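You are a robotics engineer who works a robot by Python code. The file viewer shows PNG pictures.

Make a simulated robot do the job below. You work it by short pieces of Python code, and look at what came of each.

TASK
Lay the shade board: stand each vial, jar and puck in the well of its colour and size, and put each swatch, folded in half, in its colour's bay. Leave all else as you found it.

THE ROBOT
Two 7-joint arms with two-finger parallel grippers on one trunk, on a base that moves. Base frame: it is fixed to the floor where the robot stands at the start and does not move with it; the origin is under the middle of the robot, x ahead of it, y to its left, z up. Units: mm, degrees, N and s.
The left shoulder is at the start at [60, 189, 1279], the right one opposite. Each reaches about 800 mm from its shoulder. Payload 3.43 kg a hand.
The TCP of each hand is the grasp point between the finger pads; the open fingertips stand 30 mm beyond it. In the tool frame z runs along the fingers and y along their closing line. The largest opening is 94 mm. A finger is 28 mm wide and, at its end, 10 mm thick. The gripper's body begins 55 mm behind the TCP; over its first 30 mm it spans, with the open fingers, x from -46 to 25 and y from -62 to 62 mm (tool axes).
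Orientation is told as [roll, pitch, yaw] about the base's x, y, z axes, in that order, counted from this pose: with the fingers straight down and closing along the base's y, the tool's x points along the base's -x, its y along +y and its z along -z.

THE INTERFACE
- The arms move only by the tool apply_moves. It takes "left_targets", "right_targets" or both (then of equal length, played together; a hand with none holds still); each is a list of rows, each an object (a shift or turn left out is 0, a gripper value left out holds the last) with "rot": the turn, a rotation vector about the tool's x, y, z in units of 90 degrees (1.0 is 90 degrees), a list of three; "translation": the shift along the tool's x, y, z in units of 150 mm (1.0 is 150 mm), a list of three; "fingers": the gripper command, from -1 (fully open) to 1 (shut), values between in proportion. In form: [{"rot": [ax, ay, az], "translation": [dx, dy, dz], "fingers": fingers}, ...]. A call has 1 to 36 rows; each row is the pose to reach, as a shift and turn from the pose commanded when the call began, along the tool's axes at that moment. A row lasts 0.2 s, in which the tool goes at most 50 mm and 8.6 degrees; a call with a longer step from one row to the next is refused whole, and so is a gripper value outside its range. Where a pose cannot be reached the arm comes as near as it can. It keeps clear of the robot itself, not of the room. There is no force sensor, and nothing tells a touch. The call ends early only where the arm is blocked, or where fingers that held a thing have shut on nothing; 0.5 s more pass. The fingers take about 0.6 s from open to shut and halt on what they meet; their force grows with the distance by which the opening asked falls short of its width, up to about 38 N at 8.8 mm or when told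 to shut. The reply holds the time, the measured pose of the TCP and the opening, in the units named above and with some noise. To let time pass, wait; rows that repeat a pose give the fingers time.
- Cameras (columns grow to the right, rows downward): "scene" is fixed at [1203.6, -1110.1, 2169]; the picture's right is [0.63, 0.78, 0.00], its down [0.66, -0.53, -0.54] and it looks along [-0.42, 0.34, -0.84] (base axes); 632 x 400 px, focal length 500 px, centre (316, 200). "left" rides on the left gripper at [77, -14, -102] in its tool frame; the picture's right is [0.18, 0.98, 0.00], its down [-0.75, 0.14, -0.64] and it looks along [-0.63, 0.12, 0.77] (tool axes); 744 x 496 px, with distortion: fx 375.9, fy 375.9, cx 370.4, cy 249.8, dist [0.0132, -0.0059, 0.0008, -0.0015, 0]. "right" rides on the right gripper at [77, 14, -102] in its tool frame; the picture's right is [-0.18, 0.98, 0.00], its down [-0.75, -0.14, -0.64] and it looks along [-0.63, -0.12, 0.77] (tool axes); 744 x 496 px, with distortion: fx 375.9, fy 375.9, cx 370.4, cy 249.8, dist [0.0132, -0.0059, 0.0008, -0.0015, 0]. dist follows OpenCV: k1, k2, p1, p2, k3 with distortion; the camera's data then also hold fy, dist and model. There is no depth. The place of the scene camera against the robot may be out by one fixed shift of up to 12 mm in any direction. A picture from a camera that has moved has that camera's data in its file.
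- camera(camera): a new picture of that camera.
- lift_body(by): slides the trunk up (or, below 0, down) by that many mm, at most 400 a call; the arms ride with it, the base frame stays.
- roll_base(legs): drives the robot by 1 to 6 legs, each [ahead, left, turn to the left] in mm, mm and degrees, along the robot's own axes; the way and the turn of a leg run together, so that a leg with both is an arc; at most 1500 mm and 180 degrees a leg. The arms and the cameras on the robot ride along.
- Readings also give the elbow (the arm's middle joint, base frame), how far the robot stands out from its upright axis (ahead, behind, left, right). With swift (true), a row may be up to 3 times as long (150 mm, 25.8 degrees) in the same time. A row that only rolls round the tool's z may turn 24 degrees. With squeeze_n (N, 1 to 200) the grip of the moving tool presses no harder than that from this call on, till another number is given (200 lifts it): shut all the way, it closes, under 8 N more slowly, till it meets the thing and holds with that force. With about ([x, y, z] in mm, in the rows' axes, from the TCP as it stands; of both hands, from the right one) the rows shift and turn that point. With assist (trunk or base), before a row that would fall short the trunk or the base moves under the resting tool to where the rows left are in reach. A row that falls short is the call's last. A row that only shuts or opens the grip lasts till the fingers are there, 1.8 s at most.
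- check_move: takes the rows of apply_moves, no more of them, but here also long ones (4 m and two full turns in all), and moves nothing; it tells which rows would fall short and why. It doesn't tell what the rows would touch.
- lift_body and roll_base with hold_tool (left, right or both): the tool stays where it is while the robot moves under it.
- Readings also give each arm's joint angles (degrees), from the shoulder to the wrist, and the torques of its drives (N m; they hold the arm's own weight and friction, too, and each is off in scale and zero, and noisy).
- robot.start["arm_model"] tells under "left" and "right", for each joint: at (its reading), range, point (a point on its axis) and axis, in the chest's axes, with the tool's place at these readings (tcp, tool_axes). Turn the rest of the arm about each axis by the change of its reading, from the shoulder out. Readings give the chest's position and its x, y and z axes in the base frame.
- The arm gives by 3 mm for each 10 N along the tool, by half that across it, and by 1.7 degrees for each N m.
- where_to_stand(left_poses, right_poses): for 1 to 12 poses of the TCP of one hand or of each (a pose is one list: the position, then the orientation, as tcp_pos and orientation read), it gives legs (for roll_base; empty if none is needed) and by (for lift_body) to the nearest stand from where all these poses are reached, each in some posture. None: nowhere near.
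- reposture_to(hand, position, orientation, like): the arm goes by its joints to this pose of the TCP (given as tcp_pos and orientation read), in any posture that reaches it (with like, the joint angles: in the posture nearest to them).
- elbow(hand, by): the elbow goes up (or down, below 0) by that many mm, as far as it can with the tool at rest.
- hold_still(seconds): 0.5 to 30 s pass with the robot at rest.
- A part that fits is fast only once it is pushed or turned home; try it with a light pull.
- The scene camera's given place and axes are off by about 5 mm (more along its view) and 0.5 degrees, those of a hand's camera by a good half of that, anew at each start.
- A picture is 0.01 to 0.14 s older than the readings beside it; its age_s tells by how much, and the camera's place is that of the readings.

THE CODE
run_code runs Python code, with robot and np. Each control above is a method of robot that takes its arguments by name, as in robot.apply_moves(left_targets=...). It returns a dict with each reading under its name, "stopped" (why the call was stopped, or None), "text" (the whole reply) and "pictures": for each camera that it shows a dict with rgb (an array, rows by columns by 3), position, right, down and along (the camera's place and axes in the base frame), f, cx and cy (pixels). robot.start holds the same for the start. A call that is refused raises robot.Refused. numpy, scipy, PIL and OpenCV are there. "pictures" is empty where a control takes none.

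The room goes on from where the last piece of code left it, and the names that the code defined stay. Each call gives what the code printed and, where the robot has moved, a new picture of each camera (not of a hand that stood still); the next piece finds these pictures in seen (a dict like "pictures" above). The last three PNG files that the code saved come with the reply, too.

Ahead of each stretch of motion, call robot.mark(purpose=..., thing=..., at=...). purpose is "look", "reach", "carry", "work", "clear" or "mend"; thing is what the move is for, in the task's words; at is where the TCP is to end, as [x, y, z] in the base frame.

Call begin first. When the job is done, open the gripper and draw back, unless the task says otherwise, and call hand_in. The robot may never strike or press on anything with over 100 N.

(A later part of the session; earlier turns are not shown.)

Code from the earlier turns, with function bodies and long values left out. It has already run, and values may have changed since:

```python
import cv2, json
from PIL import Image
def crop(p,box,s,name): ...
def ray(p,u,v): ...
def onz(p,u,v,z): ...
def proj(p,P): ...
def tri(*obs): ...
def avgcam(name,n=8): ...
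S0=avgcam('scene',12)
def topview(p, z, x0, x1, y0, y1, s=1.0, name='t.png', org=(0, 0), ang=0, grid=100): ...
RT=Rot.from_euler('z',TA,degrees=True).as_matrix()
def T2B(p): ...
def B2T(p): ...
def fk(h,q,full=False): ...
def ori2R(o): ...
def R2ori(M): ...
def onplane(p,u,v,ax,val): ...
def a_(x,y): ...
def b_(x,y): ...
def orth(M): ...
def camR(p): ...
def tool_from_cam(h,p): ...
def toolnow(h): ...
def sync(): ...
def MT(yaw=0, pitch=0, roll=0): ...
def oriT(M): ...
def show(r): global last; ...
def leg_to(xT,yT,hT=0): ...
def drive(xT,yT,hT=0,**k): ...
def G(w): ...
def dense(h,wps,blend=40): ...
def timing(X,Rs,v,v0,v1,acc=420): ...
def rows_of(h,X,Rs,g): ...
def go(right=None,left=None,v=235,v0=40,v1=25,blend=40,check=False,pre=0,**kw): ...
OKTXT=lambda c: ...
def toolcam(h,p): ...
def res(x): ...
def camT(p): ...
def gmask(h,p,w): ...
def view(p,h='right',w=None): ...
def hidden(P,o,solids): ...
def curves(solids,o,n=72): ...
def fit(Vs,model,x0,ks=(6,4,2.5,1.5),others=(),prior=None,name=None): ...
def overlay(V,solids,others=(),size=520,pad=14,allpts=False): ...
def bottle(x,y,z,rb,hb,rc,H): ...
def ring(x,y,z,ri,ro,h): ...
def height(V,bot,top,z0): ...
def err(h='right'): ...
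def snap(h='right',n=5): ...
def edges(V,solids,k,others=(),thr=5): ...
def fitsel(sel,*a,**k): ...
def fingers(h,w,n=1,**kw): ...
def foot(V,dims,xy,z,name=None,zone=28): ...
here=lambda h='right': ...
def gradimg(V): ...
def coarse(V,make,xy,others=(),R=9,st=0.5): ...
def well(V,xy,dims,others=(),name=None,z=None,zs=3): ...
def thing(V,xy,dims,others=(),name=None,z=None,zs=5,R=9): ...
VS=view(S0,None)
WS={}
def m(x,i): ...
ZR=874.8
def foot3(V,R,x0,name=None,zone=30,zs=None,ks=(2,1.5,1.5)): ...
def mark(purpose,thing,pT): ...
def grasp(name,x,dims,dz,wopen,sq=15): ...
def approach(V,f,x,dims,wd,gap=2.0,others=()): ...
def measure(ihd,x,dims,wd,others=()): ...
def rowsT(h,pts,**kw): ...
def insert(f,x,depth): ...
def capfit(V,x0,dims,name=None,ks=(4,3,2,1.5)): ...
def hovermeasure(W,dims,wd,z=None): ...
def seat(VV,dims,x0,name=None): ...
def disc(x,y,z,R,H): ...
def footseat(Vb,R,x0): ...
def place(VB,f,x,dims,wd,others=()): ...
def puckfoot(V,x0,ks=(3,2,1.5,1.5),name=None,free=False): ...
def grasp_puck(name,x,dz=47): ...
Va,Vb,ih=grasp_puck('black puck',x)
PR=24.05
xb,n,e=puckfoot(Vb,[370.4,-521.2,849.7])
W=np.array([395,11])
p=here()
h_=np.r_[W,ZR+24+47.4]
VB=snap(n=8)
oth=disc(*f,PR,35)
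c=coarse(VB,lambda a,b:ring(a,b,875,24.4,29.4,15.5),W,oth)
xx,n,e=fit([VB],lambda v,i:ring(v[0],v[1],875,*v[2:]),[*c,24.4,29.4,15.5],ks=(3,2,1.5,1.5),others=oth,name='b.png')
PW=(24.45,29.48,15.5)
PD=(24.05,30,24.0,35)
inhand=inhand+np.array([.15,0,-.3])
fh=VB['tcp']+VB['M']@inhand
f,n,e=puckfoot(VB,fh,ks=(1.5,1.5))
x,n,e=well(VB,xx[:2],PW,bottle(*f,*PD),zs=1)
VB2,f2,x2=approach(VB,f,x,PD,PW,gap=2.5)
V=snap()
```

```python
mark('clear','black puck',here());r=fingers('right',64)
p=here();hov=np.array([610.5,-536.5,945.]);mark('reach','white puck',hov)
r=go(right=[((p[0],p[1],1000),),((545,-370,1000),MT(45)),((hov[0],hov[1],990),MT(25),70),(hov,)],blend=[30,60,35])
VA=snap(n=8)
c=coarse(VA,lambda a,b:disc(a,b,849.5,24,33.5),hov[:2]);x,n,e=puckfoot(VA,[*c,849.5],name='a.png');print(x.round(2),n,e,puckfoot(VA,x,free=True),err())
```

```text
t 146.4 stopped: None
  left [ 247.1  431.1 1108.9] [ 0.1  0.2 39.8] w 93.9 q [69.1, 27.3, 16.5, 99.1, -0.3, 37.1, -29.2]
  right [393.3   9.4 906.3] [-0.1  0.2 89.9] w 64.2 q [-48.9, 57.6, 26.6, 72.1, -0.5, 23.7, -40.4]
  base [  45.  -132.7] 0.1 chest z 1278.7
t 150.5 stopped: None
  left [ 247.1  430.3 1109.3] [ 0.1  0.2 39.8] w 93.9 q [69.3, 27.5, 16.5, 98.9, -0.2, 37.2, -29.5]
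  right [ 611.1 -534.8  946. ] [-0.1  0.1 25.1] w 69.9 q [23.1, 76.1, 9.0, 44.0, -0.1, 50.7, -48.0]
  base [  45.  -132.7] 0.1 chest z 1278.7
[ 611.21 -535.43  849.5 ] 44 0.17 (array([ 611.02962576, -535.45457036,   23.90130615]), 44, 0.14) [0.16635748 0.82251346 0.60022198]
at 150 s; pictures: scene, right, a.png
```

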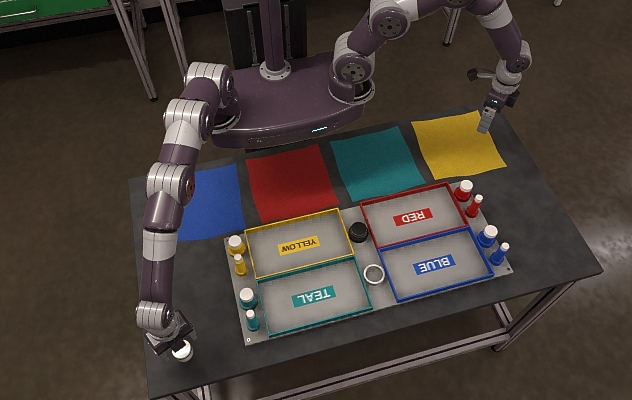

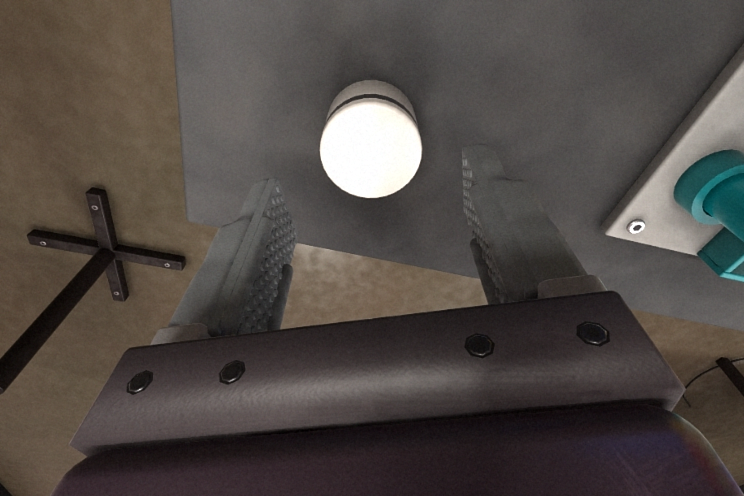

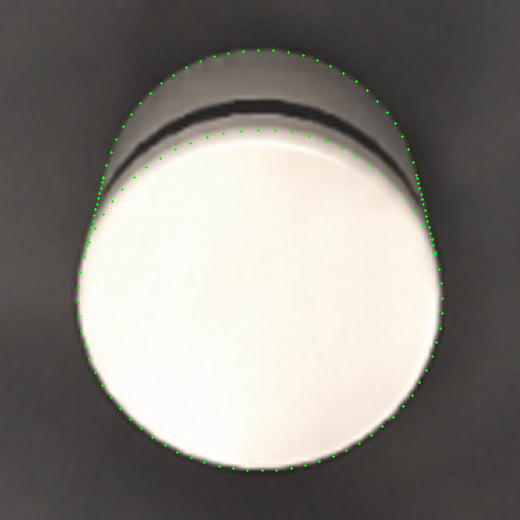

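```python
Va,Vb,ih=grasp_puck('white puck',x+[0,0,-.2])
inhand=ih
W=np.array([531,11]);p=here();mark('carry','white puck',[*W,859.4+47])
h_=np.r_[W,ZR+24+47.4]
r=go(right=[((p[0],p[1],1012),),((570,-280,1012),MT(55)),((h_[0],h_[1],995),MT(90)),(h_,)],blend=[35,80,35])
VB=snap(n=8);fh=VB['tcp']+VB['M']@inhand
f,n,e=puckfoot(VB,fh,name='a.png',ks=(2,1.5,1.5));print('foot',f.round(2),n,e,'pred',fh.round(2),puckfoot(VB,f,free=True,ks=(1.5,1.5)))
x,n,e=well(VB,W,PW,bottle(*f,*PD),zs=2,name='b.png');print('well',x.round(2),n,e)
Image.fromarray(np.hstack([cv2.resize(q['rgb'][50:280,290:460],None,fx=4.5,fy=4.5,interpolation=cv2.INTER_CUBIC) for q in(Vb,VB)])).save('c.png')
```

```text
t 151.6 stopped: None
  left [ 247.1  430.3 1109.3] [ 0.1  0.2 39.8] w 93.9 q [69.3, 27.5, 16.5, 98.8, -0.2, 37.2, -29.4]
  right [ 612.4 -535.2  897. ] [ 0.   0.2 25.1] w 62.3 q [23.0, 87.3, 5.6, 35.5, -0.2, 51.6, -47.9]
  base [  45.  -132.7] 0.1 chest z 1278.7
before [ 610.98 -535.66  849.3 ] [ 0.69  0.58 46.77] 45 0.16 (array([ 610.7767447 , -535.70285929,   23.88300508]), 45, 0.09)
t 152.6 stopped: None
  left [ 246.9  430.2 1109.4] [ 0.1  0.2 39.8] w 93.9 q [69.2, 27.6, 16.5, 98.8, -0.3, 37.2, -29.4]
  right [ 612.3 -535.5  896.9] [-0.3  0.1 25.1] w 46.7 q [23.0, 86.9, 6.0, 35.9, -0.2, 51.0, -47.8]
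  base [  45.  -132.8] 0.1 chest z 1278.7
after [ 610.8  -535.65  849.3 ] [ 0.69  0.91 46.75] 33 0.14 (array([ 610.61687386, -535.74543809,   23.88320442]), 33, 0.07)
t 154.4 stopped: stopped in row 4 (right hand): the held thing left the tool; the commanded pose is now the measured one
  left [ 247.   430.6 1109.2] [ 0.1  0.2 39.8] w 93.9 q [69.3, 27.6, 16.5, 98.8, -0.3, 37.2, -29.4]
  right [ 606.7 -502.3 1009.3] [ 0.   0.1 28.9] w 0.0 q [20.1, 61.6, 13.2, 55.3, 0.0, 49.9, -48.8]
  base [  44.9 -132.7] 0.1 chest z 1278.7
t: 154.4
left_tcp_pos: [760.7, -114.1, 1109.2]
left_orientation: [0.1, 0.2, 16.6]
left_gripper_width: 93.9
left_joint angles: [69.3, 27.6, 16.5, 98.8, -0.3, 37.2, -29.4]
left_joint torques: [-1.18, -13.55, -9.47, -4.36, 0.09, -0.07, -0.07]
left_elbow: [627.0, -252.1, 1509.9]
right_tcp_pos: [723.8, -1113.3, 1009.3]
right_orientation: [0.0, 0.1, 5.7]
right_gripper_width: 0.0
right_joint angles: [20.1, 61.6, 13.2, 55.3, 0.0, 49.9, -48.8]
right_joint torques: [0.79, -17.91, -10.48, -4.81, 0.11, 0.14, -0.09]
right_elbow: [555.0, -957.0, 1363.0]
right joints allow a turn about the tool's z of: [220.0, -120.0]
trunk travel left (down, up): [-851.0, 139.0]
robot x, y, heading: [353.0, -552.3, -23.1]
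stands out: [610.0, 250.0, 620.0, 430.0]
chest position: [355.3, -552.6, 1278.7]
chest axes: [[0.92, -0.3918, -0.0014], [0.3918, 0.92, -0.0007], [0.0016, 0.0001, 1.0]]
stopped in row 4 (right hand): the held thing left the tool; the commanded pose is now the measured one
foot [ 607.24 -503.8   961.89] 2 0.0 pred [ 604.93 -502.53  961.89] (array([ 632.13456526, -469.79002695,   64.73792475]), 4, 0.04)
code20:16: RuntimeWarning: Mean of empty slice.
  sc=np.minimum(np.sqrt(g),25).mean(1);return np.array(xy)+D[np.argmax(sc),:2]
numpy/_core/_methods.py:136: RuntimeWarning: invalid value encountered in divide
  ret = um.true_divide(
well [522.    2.  874.8] 1 0.0
at 154 s; pictures: scene, right, a.png, b.png, c.png
```

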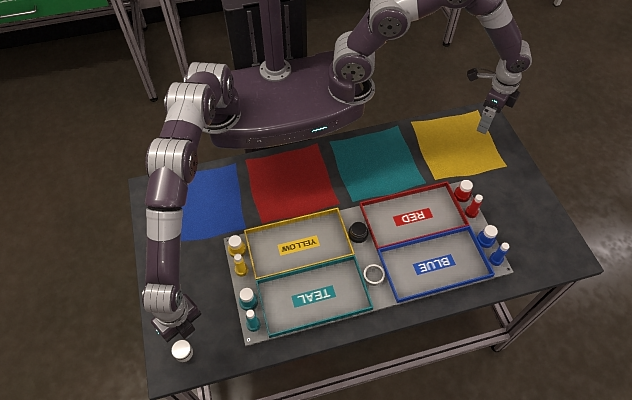

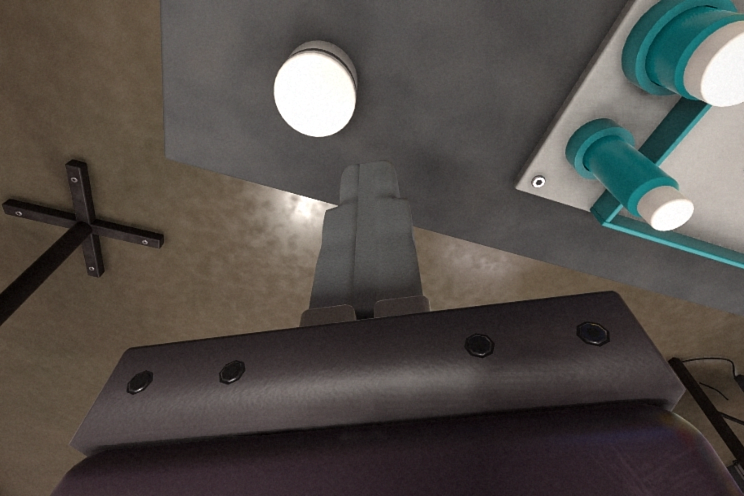

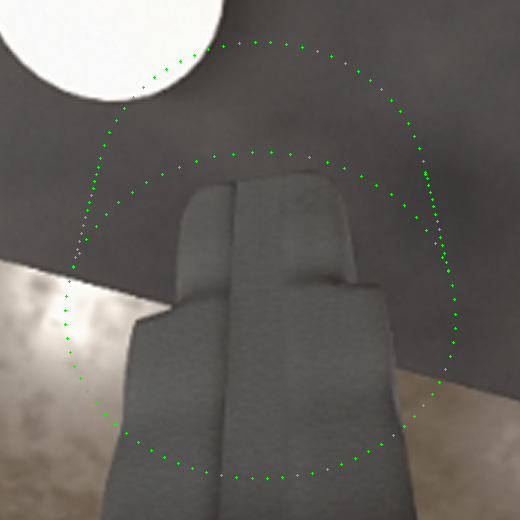

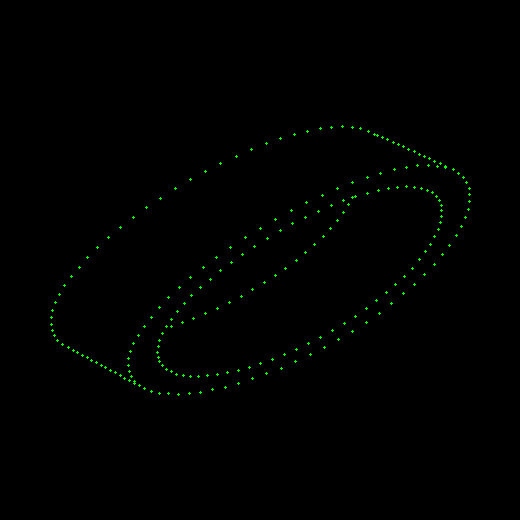

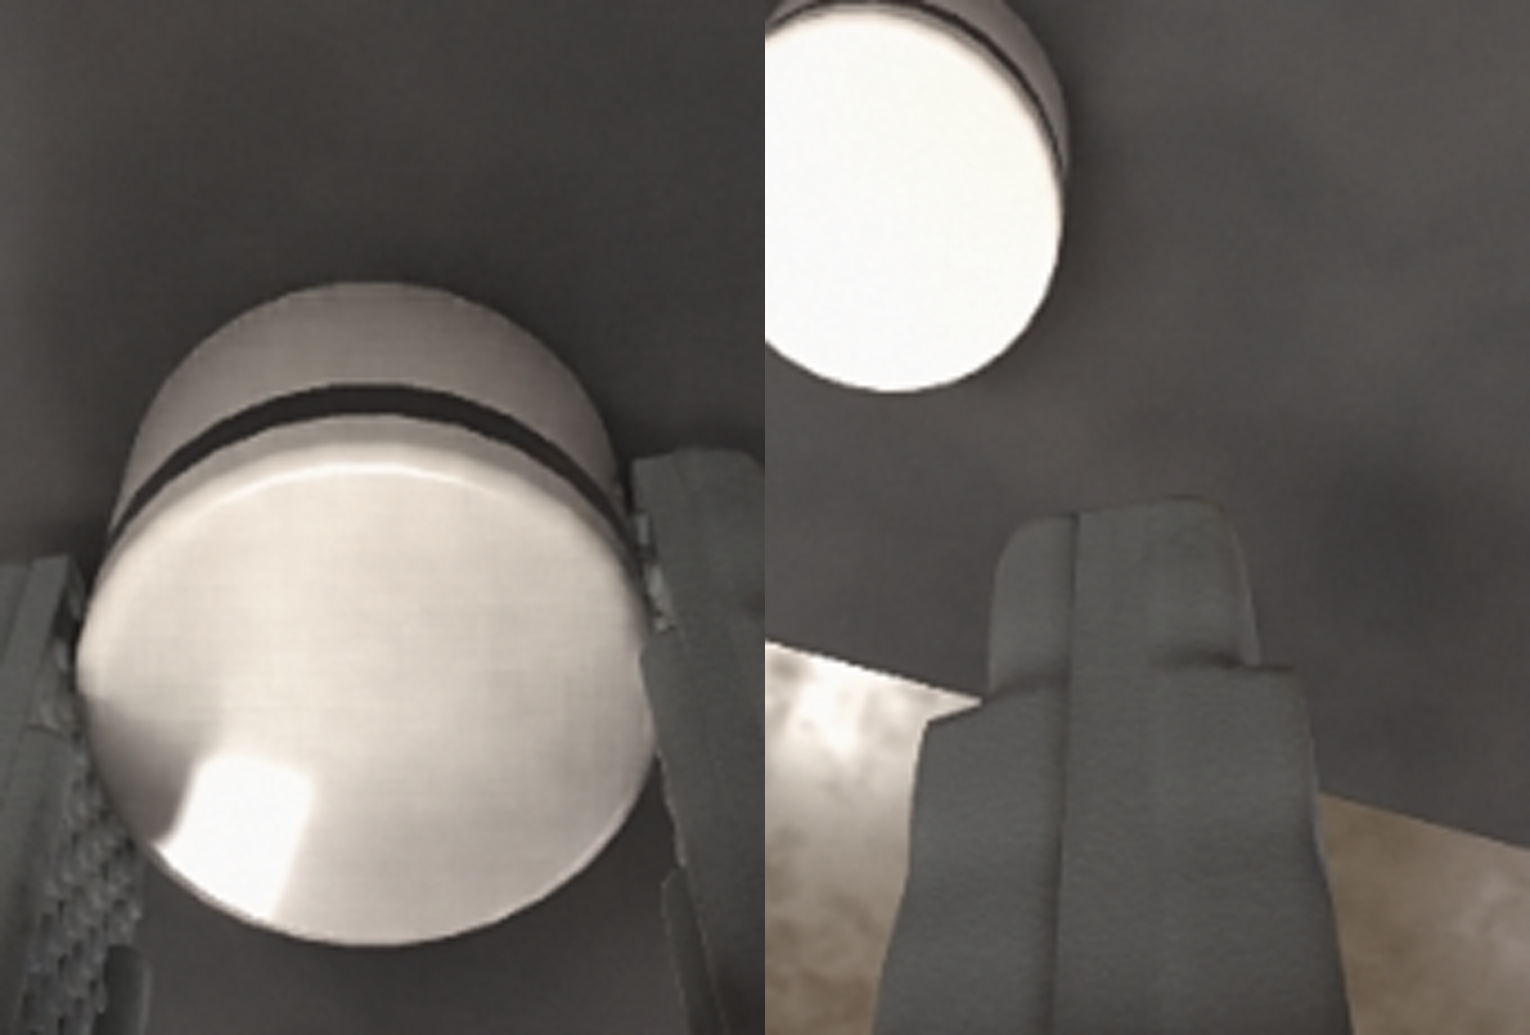

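```python
VA=snap(n=8)
c=coarse(VA,lambda a,b:disc(a,b,849.0,23.9,33),(611,-535.6));xp,n,e=fit([VA],lambda v,i:disc(v[0],v[1],849.0,v[2],v[3]),[*c,23.9,33],ks=(3,2,1.5),name='a.png');print(xp.round(2),n,e)
xx,n,e=fit([Va],lambda v,i:disc(v[0],v[1],849.0,v[2],v[3]),[611,-535.6,23.9,33],ks=(3,2,1.5),name='b.png');print(xx.round(2),n,e)
TC=toolcam('right',avgcam('right',2));print(proj(TC,[13.5,.9,26.5]),proj(TC,[13.5,.9,30]))
crop(VA,(310,140,430,230),9,'c.png')
```

```text
[ 611.49 -535.81   23.92   32.63] 124 0.11
[ 611.07 -535.76   24.03   32.84] 123 0.27
[366.13253597 162.89429856] [366.21000339 158.61559304]
at 154 s; pictures: a.png, b.png, c.png
```

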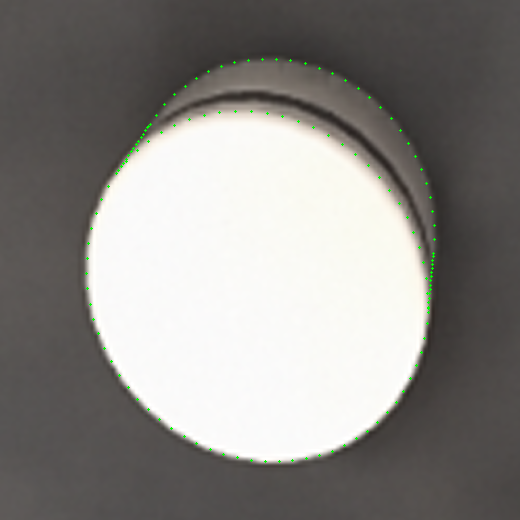

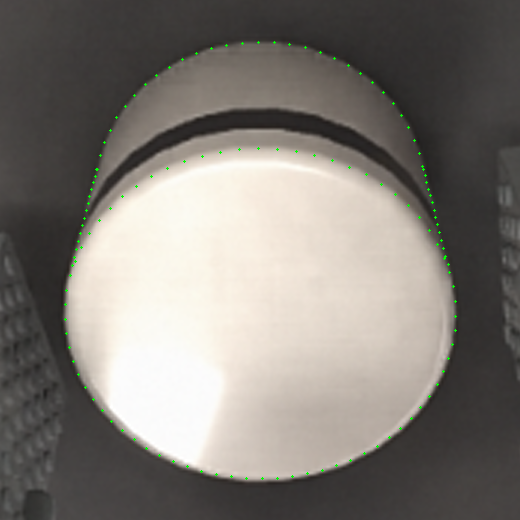

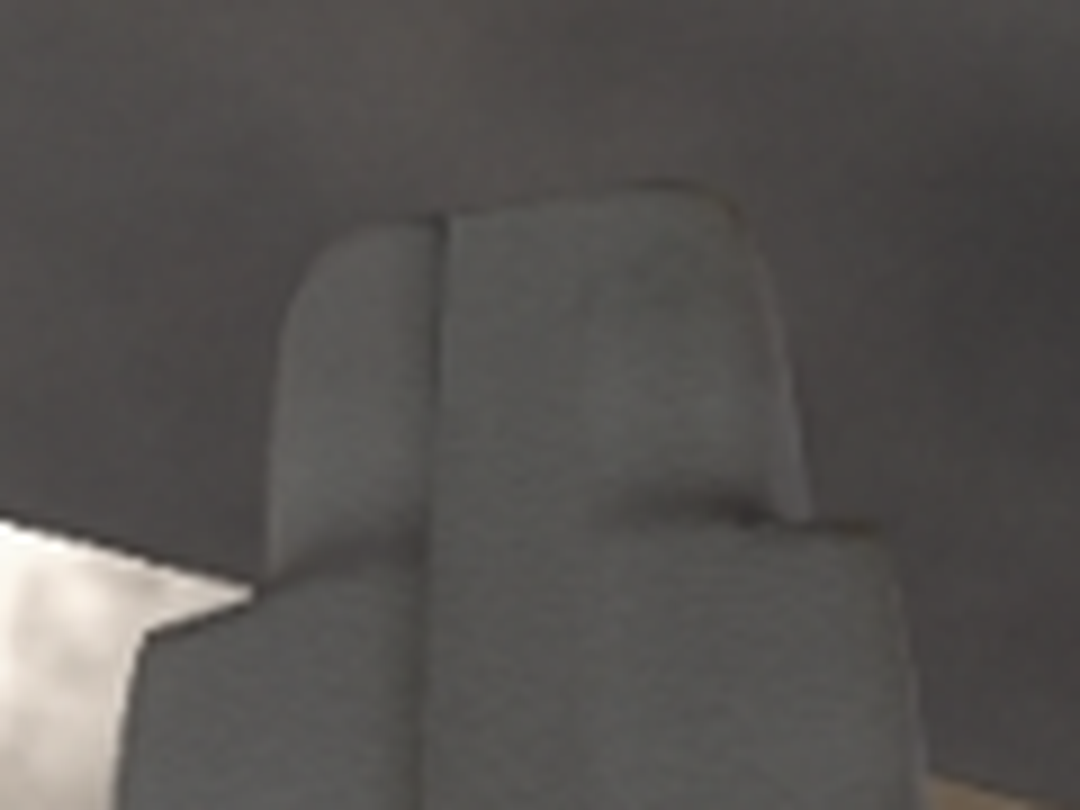

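```python
x=np.array([611.2,-535.8,849.0]);M=MT(25);tgt=x-(RT.T@M)@np.array([0,0.6,41.5])-[0.5,0.3,0]
mark('mend','white puck',tgt)
r=go(right=[((tgt[0],tgt[1],955),M,66),(tgt,None,64)],blend=25,v=130)
Va=snap(n=8);xa,n,e=puckfoot(Va,x);ih=Va['M'].T@(xa-Va['tcp']);print('before',xa.round(2),ih.round(2),n,e,puckfoot(Va,xa,free=True))
assert abs(ih[1]-.6)<2.5 and abs(ih[0])<3
fingers('right',0,squeeze_n=30)
Vb=snap(n=8);x0=Vb['tcp']+Vb['M']@np.array([ih[0],.6,ih[2]]);x0[2]=x[2]
xb,n,e=puckfoot(Vb,x0,name='a.png');ih=Vb['M'].T@(xb-Vb['tcp']);print('after',xb.round(2),ih.round(2),n,e,puckfoot(Vb,xb,free=True))
```

```text
t 156.2 stopped: None
  left [ 247.   430.4 1109.3] [ 0.1  0.2 39.8] w 93.9 q [69.3, 27.5, 16.5, 98.8, -0.2, 37.2, -29.4]
  right [ 611.2 -536.2  890.8] [-0.1 -0.1 25.2] w 65.4 q [23.2, 88.0, 6.0, 34.7, 0.1, 51.0, -48.4]
  base [  45.  -132.7] 0.1 chest z 1278.7
before [ 611.11 -536.89  849.  ] [-0.13  0.08 40.83] 45 0.17 (array([ 610.90144407, -536.91095285,   23.88815595]), 45, 0.06)
t 157.8 stopped: None
  left [ 247.2  430.  1109.4] [ 0.1  0.2 39.8] w 93.9 q [69.3, 27.6, 16.5, 98.8, -0.3, 37.2, -29.4]
  right [ 611.5 -536.2  891. ] [-0.1  0.1 25.3] w 46.4 q [23.2, 88.2, 5.8, 34.6, -0.1, 51.3, -48.2]
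  base [  45.1 -132.8] 0.1 chest z 1278.7
after [ 611.19 -536.06  849.  ] [-0.69  0.72 41.33] 29 0.08 (array([ 611.08949171, -536.12788351,   23.95132983]), 29, 0.07)
at 158 s; pictures: scene, right, a.png
```

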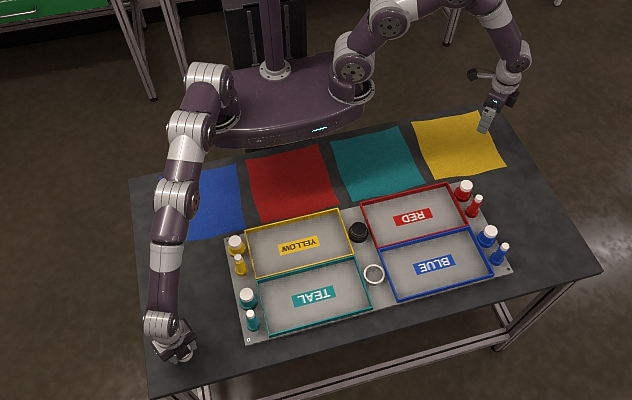

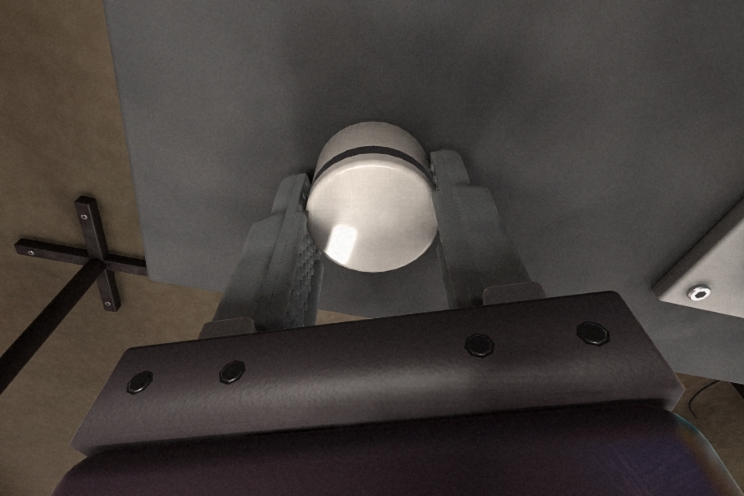

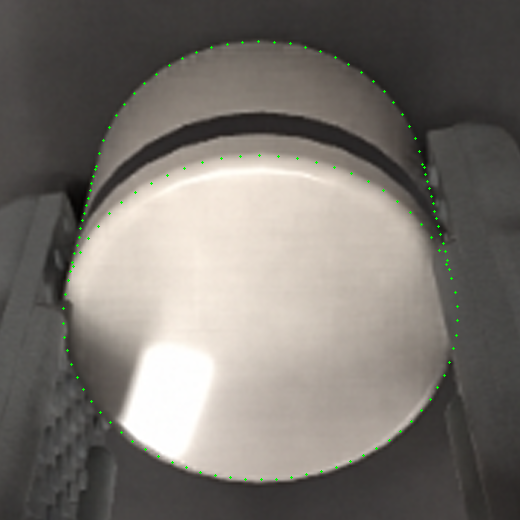

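```python
inhand=ih;p=here();W=np.array([531,11]);mark('carry','white puck',[*W,859.4+43])
r=go(right=[(p+[0,0,25],)],v=50,v0=15,v1=40)
VB=snap(n=6)
def puckseat(V,ih):
    xx,n,e=fit([V],lambda v,i:disc(*v,24.0,33),V['tcp']+V['M']@ih,ks=(3,2,1.5,1.5),name='a.png');return (V['M'].T@(xx-V['tcp'])).round(2),n,e
print(puckseat(Vb,ih),puckseat(VB,ih))
Image.fromarray(np.hstack([cv2.resize(q['rgb'][100:290,290:460],None,fx=4.5,fy=4.5,interpolation=cv2.INTER_CUBIC) for q in(Vb,VB)])).save('c.png')
```

```text
t 158.8 stopped: None
  left [ 247.1  430.2 1109.3] [ 0.1  0.2 39.8] w 93.9 q [69.3, 27.5, 16.5, 98.9, -0.3, 37.2, -29.4]
  right [ 611.  -535.6  915.6] [-0.1  0.1 25.2] w 46.4 q [23.1, 82.0, 8.1, 39.3, -0.1, 50.6, -48.2]
  base [  45.  -132.7] 0.1 chest z 1278.6
(array([-0.38,  0.76, 40.73]), 70, 0.18) (array([-0.36,  0.77, 40.72]), 70, 0.22)
at 159 s; pictures: scene, right, a.png, c.png
```

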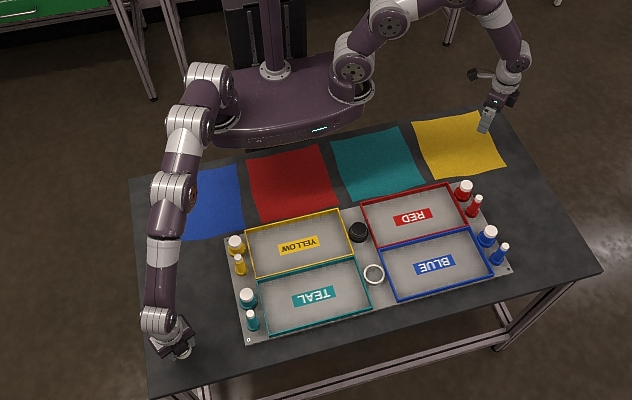

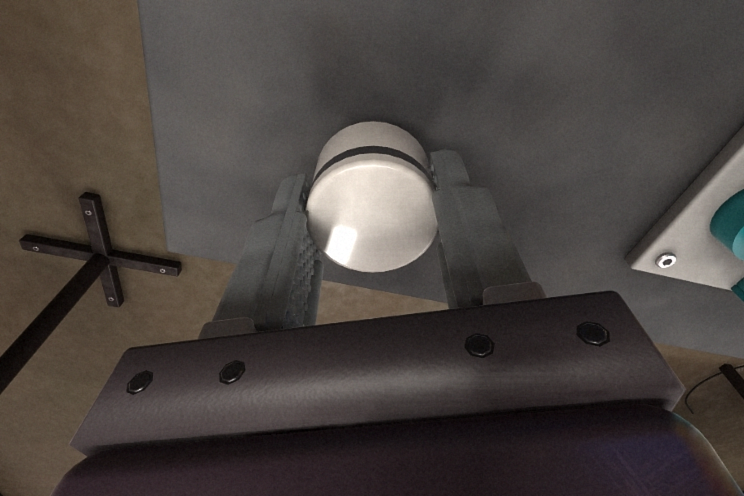

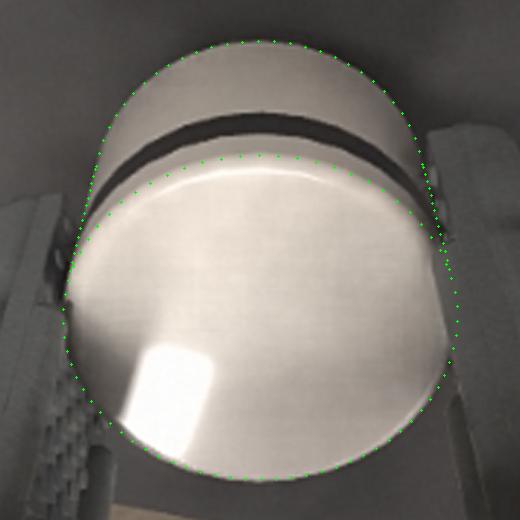

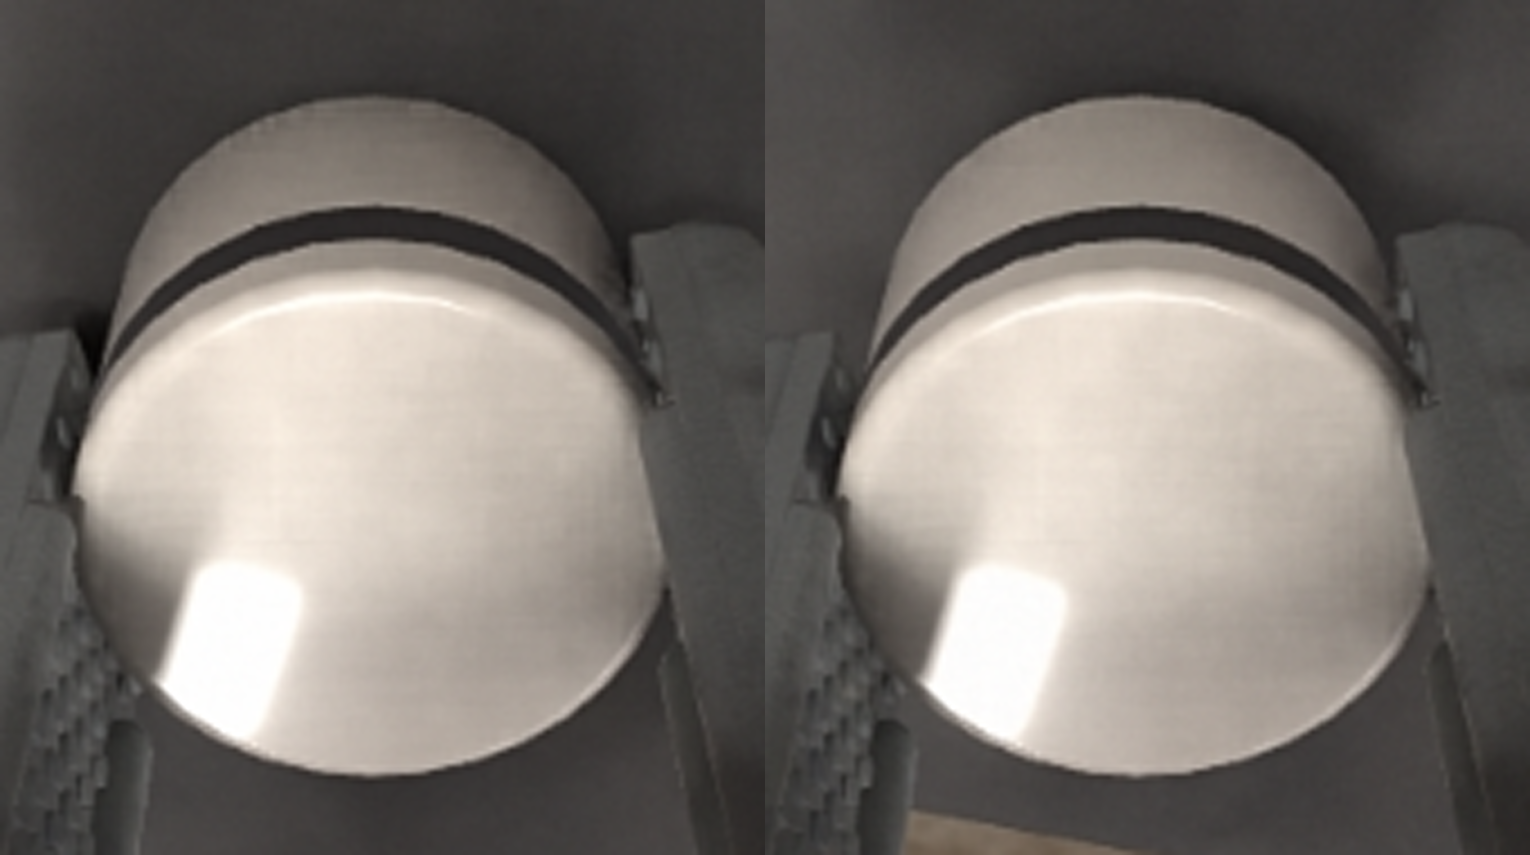

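```python
p=here();h_=np.r_[W,ZR+24+41.4]
r=go(right=[((p[0]-5,p[1]+5,1005),),((555,-280,1005),MT(55)),((h_[0],h_[1],985),MT(90)),(h_,)],blend=[35,80,35],v=200)
assert not r['stopped']
VB=snap(n=8);print(puckseat(VB,ih));fh=VB['tcp']+VB['M']@inhand
f,n,e=puckfoot(VB,fh,name='a.png',ks=(2,1.5,1.5));print('foot',f.round(2),n,e,'pred',fh.round(2),puckfoot(VB,f,free=True,ks=(1.5,1.5)))
x,n,e=well(VB,W,PW,bottle(*f,*PD),zs=2,name='b.png');print('well',x.round(2),n,e)
```

```text
t 163.8 stopped: None
  left [ 247.2  431.  1109. ] [ 0.1  0.2 39.8] w 93.9 q [69.2, 27.3, 16.5, 99.1, -0.3, 37.1, -29.3]
  right [530.6  11.7 941.2] [ 0.  -0.1 90. ] w 46.4 q [-37.9, 73.0, 12.7, 46.4, 0.1, 47.8, -52.1]
  base [  45.  -132.7] 0.1 chest z 1278.8
(array([ 2.6 ,  2.4 , 34.94]), 30, 0.46)
foot [529.23  10.49 899.27] 26 0.16 pred [529.62  11.98 899.27] (array([529.27496445,   9.4834103 ,  23.16125953]), 29, 0.11)
well [532.43  11.97 874.52] 128 0.16
at 164 s; pictures: scene, right, a.png, b.png
```

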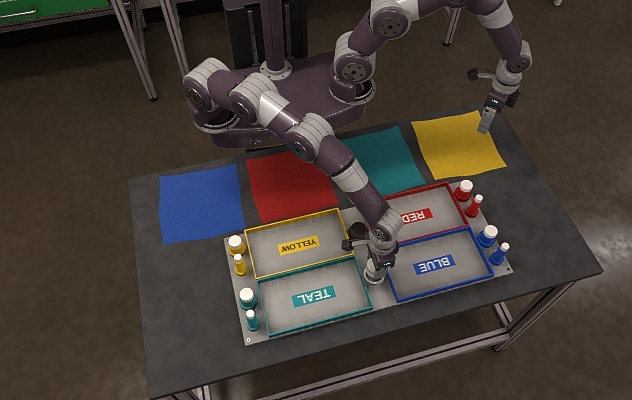

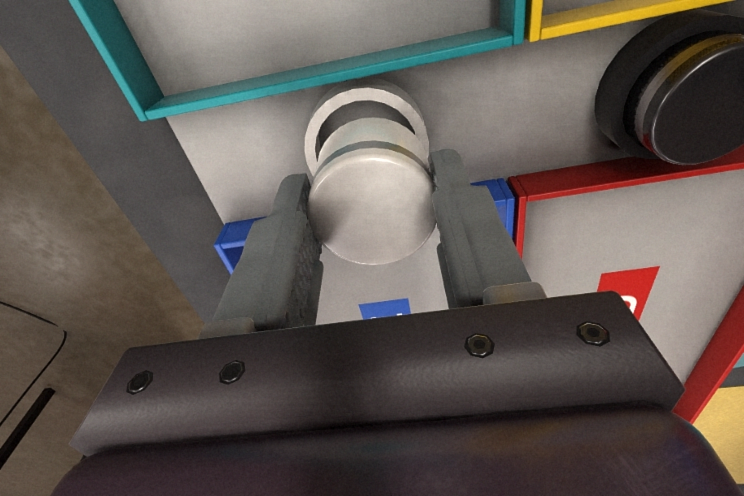

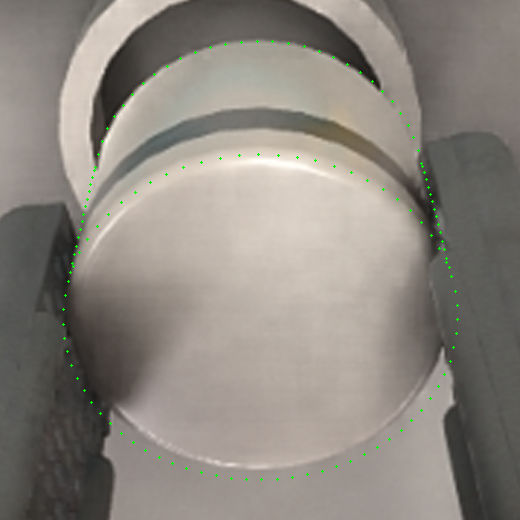

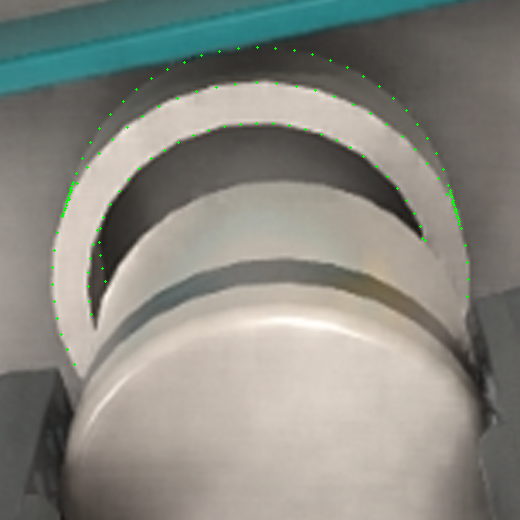

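```python
s1=puckseat(VB,np.array([-.5,.8,45.0]));print(s1)
inhand=s1[0]+np.array([-.3,0,.5]);fh=VB['tcp']+VB['M']@inhand
f,n,e=puckfoot(VB,fh,name='b.png',ks=(1.5,1.5,1.5));print('foot',f.round(2),n,e,'pred',fh.round(2),puckfoot(VB,f,free=True,ks=(1.5,1.5)))
x,n,e=well(VB,x[:2],PW,bottle(*f,*PD),zs=2);print('well',x.round(2),n,e)
```

```text
(array([-0.41,  0.69, 45.11]), 71, 0.19)
foot [529.66  11.97 894.99] 29 0.09 pred [529.64  12.01 894.99] (array([529.66998075,  11.73453115,  23.84486672]), 30, 0.12)
well [532.43  11.98 874.5 ] 129 0.15
at 164 s; pictures: a.png, b.png
```

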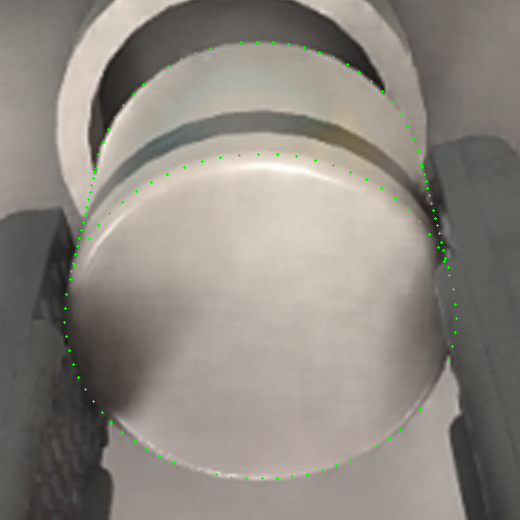

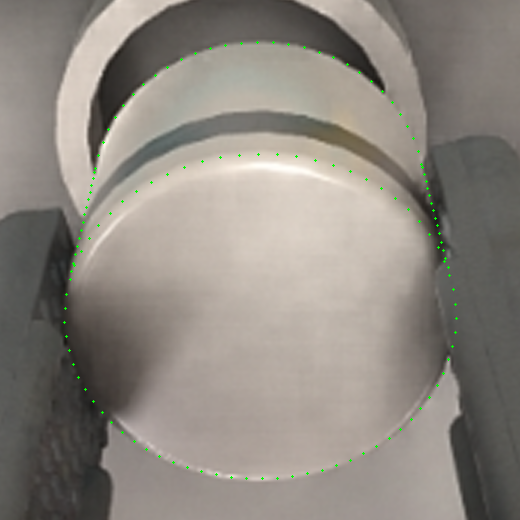

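```python
VB2,f2,x2=approach(VB,f,x,PD,PW,gap=2.5)
print(puckseat(VB2,s1[0]))
```

```text
t 164.6 stopped: None
  left [ 247.2  431.  1109. ] [ 0.1  0.2 39.8] w 93.9 q [69.2, 27.3, 16.5, 99.1, -0.3, 37.1, -29.3]
  right [533.2  11.7 922.8] [ 0.  -0.1 90. ] w 46.4 q [-37.7, 77.1, 11.5, 43.2, 0.1, 48.0, -52.2]
  base [  45.  -132.7] 0.1 chest z 1278.8
foot [532.45  11.78 876.69] 29 0.09 pred [532.46  11.78 876.7 ]
well [532.55  11.68 874.55] 100 0.16 offset [-0.1   0.1   2.13] err [-0.58 -0.03  0.1 ]
(array([-0.45,  0.69, 45.25]), 74, 0.25)
at 165 s; pictures: scene, right, b.png, a.png
```

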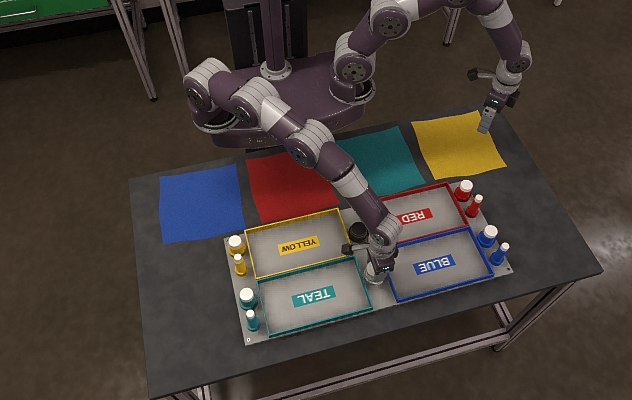

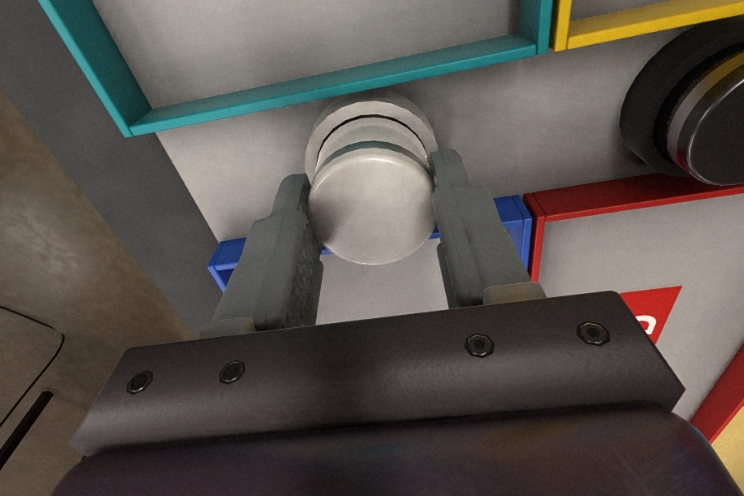

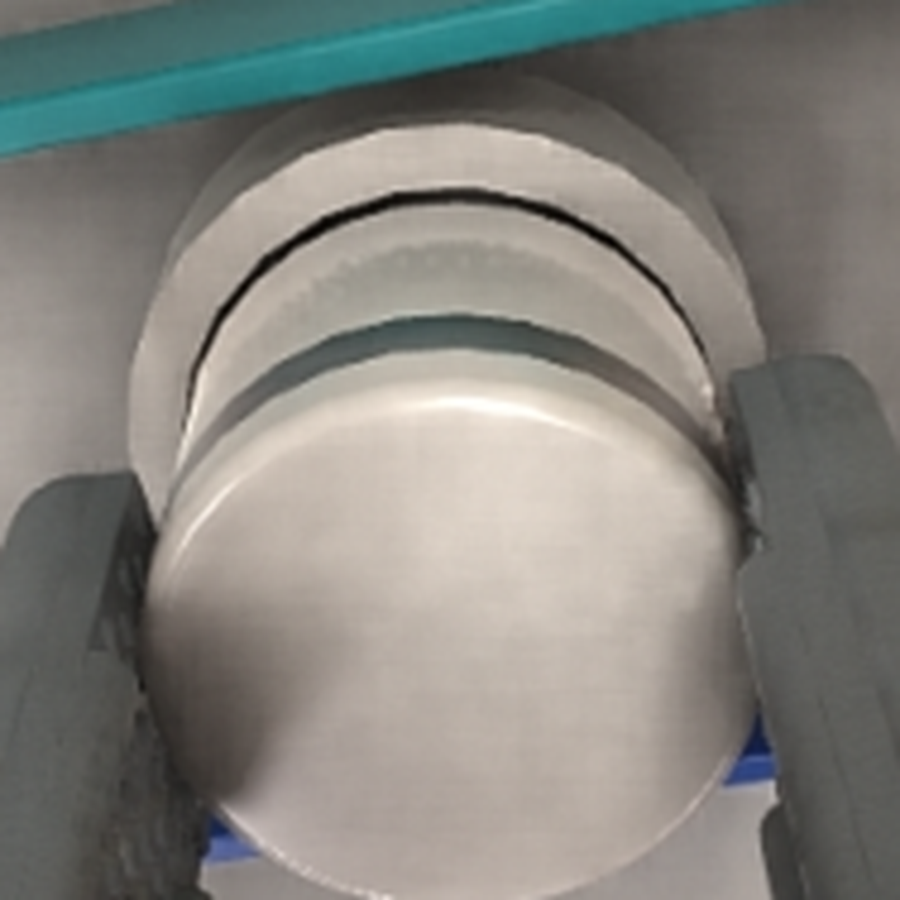

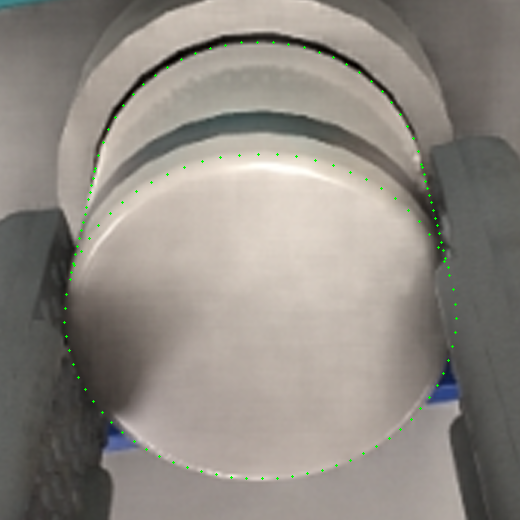

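```python
ok=insert(f2,x2,15.2)
V=snap();s_=puckseat(V,s1[0]);print(s_,V['tcp']+V['M']@s_[0])
```

```text
t 165.6 stopped: None
  left [ 247.3  431.1 1108.9] [ 0.1  0.2 39.8] w 93.9 q [69.2, 27.3, 16.5, 99.1, -0.3, 37.1, -29.3]
  right [533.8  11.9 916.5] [ 0.  -0.1 90. ] w 46.4 q [-37.7, 78.5, 11.1, 42.2, 0.1, 48.0, -52.3]
  base [  45.  -132.7] 0.1 chest z 1278.7
entry [ 0.06  0.37 -0.2 ] [0.45, -20.0, -10.31, -4.45, 0.05, 0.0, 0.0]
t 166.5 stopped: None
  left [ 247.2  430.9 1109. ] [ 0.1  0.2 39.8] w 93.9 q [69.2, 27.3, 16.5, 99.1, -0.3, 37.1, -29.3]
  right [533.6  11.6 905.3] [ 0.  0. 90.] w 46.4 q [-37.7, 80.9, 10.5, 40.5, 0.1, 48.0, -52.3]
  base [  45.  -132.7] 0.1 chest z 1278.8
floor [-0.16 -0.06  0.17] [-0.2, -19.23, -9.86, -4.34, 0.12, 0.01, -0.04]
(array([ 0.05,  0.68, 44.45]), 59, 0.26) [532.34245935  10.86342783 860.29240275]
at 166 s; pictures: scene, right, a.png
```

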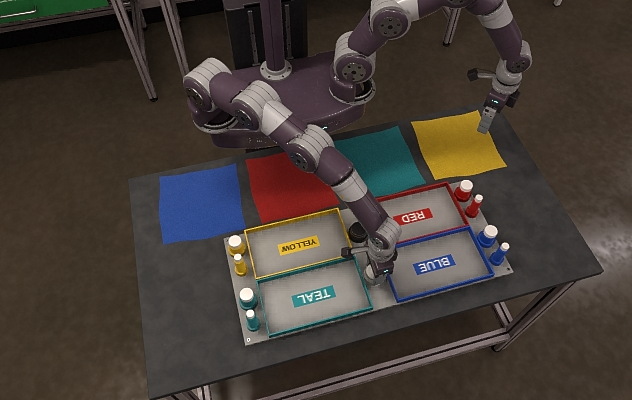

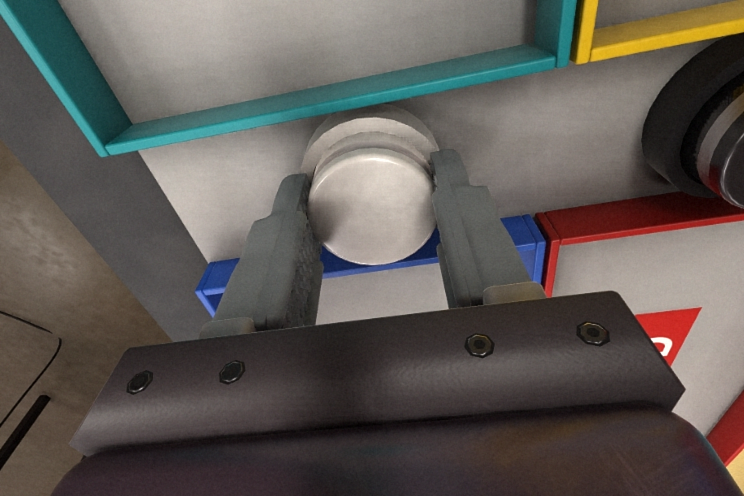

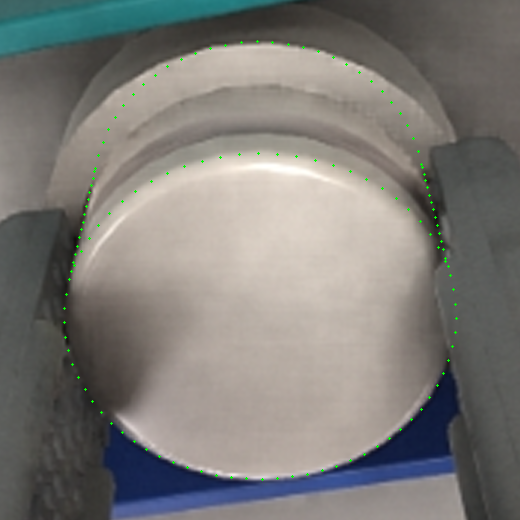

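```python
src=np.array([WS[k] for k in('yellow jar','yellow vial','teal jar','teal vial','red jar','red vial','blue jar','blue vial','white puck')])
dst=np.array([(355.4,-350),(423,-348.5),(520.6,-346.8),(588,-346),(347.9,364.7),(413.7,366.2),(512.4,367.6),(580.2,368.9),(532.5,11.7)])
Aff,_=cv2.estimateAffinePartial2D(src,dst,method=cv2.LMEDS);print(Aff.round(4),(src@Aff[:,:2].T+Aff[:,2]-dst).round(1).tolist())
def s2t(uv,dz=0):
    P=np.array([onz(VS,u,v,857+dz)[:2] for u,v in np.atleast_2d(uv)]);return P@Aff[:,:2].T+Aff[:,2]
Ai=cv2.invertAffineTransform(Aff)
def scenetop(rgb,x0,x1,y0,y1,dz=0,s=2.0):
    H=int((x1-x0)*s);W_=int((y1-y0)*s);X,Y=np.meshgrid(x1-np.arange(H)/s,y1-np.arange(W_)/s,indexing='ij')
    Q=np.stack([X,Y],-1)@Ai[:,:2].T+Ai[:,2];uv=proj(VS,np.dstack([Q,np.full_like(X,857+dz)])).astype(np.float32)
    return cv2.remap(rgb,uv[...,0],uv[...,1],cv2.INTER_CUBIC)
def handtop(V,x0,x1,y0,y1,z,s=2.0):
    H=int((x1-x0)*s);W_=int((y1-y0)*s);X,Y=np.meshgrid(x1-np.arange(H)/s,y1-np.arange(W_)/s,indexing='ij')
    P=np.dstack([X,Y,np.full_like(X,z)]);uv=proj(V,P).astype(np.float32);rgb=V['rgb'].copy();rgb[V['mask']>0]//=4
    im=cv2.remap(rgb,uv[...,0],uv[...,1],cv2.INTER_LINEAR)
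    d=P-V['position'];im[(d@V['along'])<0.55*np.linalg.norm(d,axis=2)]=0;return im
def gridded(im,x0,x1,y0,y1,s,g=50):
    ov=im.copy();im=im.copy()
    for x in range(int(np.ceil(x0/g))*g,int(x1)+1,g):
        r=int((x1-x)*s);cv2.line(ov,(0,r),(im.shape[1],r),(255,255,255),1);cv2.putText(im,str(x),(2,r-2),0,0.45,(255,255,0),1)
    for y in range(int(np.ceil(y0/g))*g,int(y1)+1,g):
        r=int((y1-y)*s);cv2.line(ov,(r,0),(r,im.shape[0]),(255,255,255),1);cv2.putText(im,str(y),(r+2,12),0,0.45,(255,255,0),1)
    return cv2.addWeighted(im,0.8,ov,0.2,0)
def cmask(im,col):
    hsv=cv2.cvtColor(im,cv2.COLOR_RGB2HSV).astype(int);h,s,v=hsv[...,0],hsv[...,1],hsv[...,2]
    c={'red':0,'yellow':23,'teal':90,'blue':112}[col];d=np.abs((h-c+90)%180-90)
    return ((d<10)&(s>95)&(v>35)).astype(np.uint8)
SW={}
box=(0,292,-620,620);im=scenetop(S0['rgb'],*box,dz=1)
for col in('red','yellow','teal','blue'):
    m=cv2.morphologyEx(cmask(im,col),cv2.MORPH_OPEN,np.ones((9,9),np.uint8));n,lab,st,ce=cv2.connectedComponentsWithStats(m);k=1+np.argmax(st[1:,4]);r_,c_=np.nonzero(lab==k)
    P=np.stack([box[1]-r_/2,box[3]-c_/2],1);C=P.mean(0);cs=[P[np.argmax((P-C)@np.array(d))] for d in((-1,1),(1,1),(1,-1),(-1,-1))]
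    SW[col]=(C,np.array(cs));print(col,C.round(1),np.array(cs).tolist(),'side',np.sqrt(len(P)/4).round(1))
box=(270,670,-400,420);Image.fromarray(gridded(scenetop(S0['rgb'],*box,dz=29.5,s=1.9),*box,1.9)).save('a.png')
```

```text
[[ 1.0061 -0.0165  2.3726]
 [ 0.0165  1.0061  0.482 ]] [[0.1, -0.0], [-0.4, -0.1], [0.3, -0.0], [0.0, 0.2], [-5.2, 0.2], [-4.0, -0.2], [-4.7, -0.0], [-4.9, -0.5], [0.1, -0.1]]
red [ 151.9 -143.4] [[17.5, -19.5], [272.0, -14.5], [281.0, -264.0], [25.0, -268.0]] side 255.5
yellow [141.9 436.4] [[11.0, 570.5], [268.0, 561.0], [265.0, 308.0], [5.0, 320.5]] side 260.5
teal [147.5 146.1] [[17.5, 269.0], [265.0, 272.0], [272.0, 29.0], [24.5, 24.5]] side 249.5
blue [ 158. -434.] [[34.0, -303.5], [282.5, -313.5], [276.0, -558.5], [25.0, -548.5]] side 251.9
at 166 s; pictures: a.png
```

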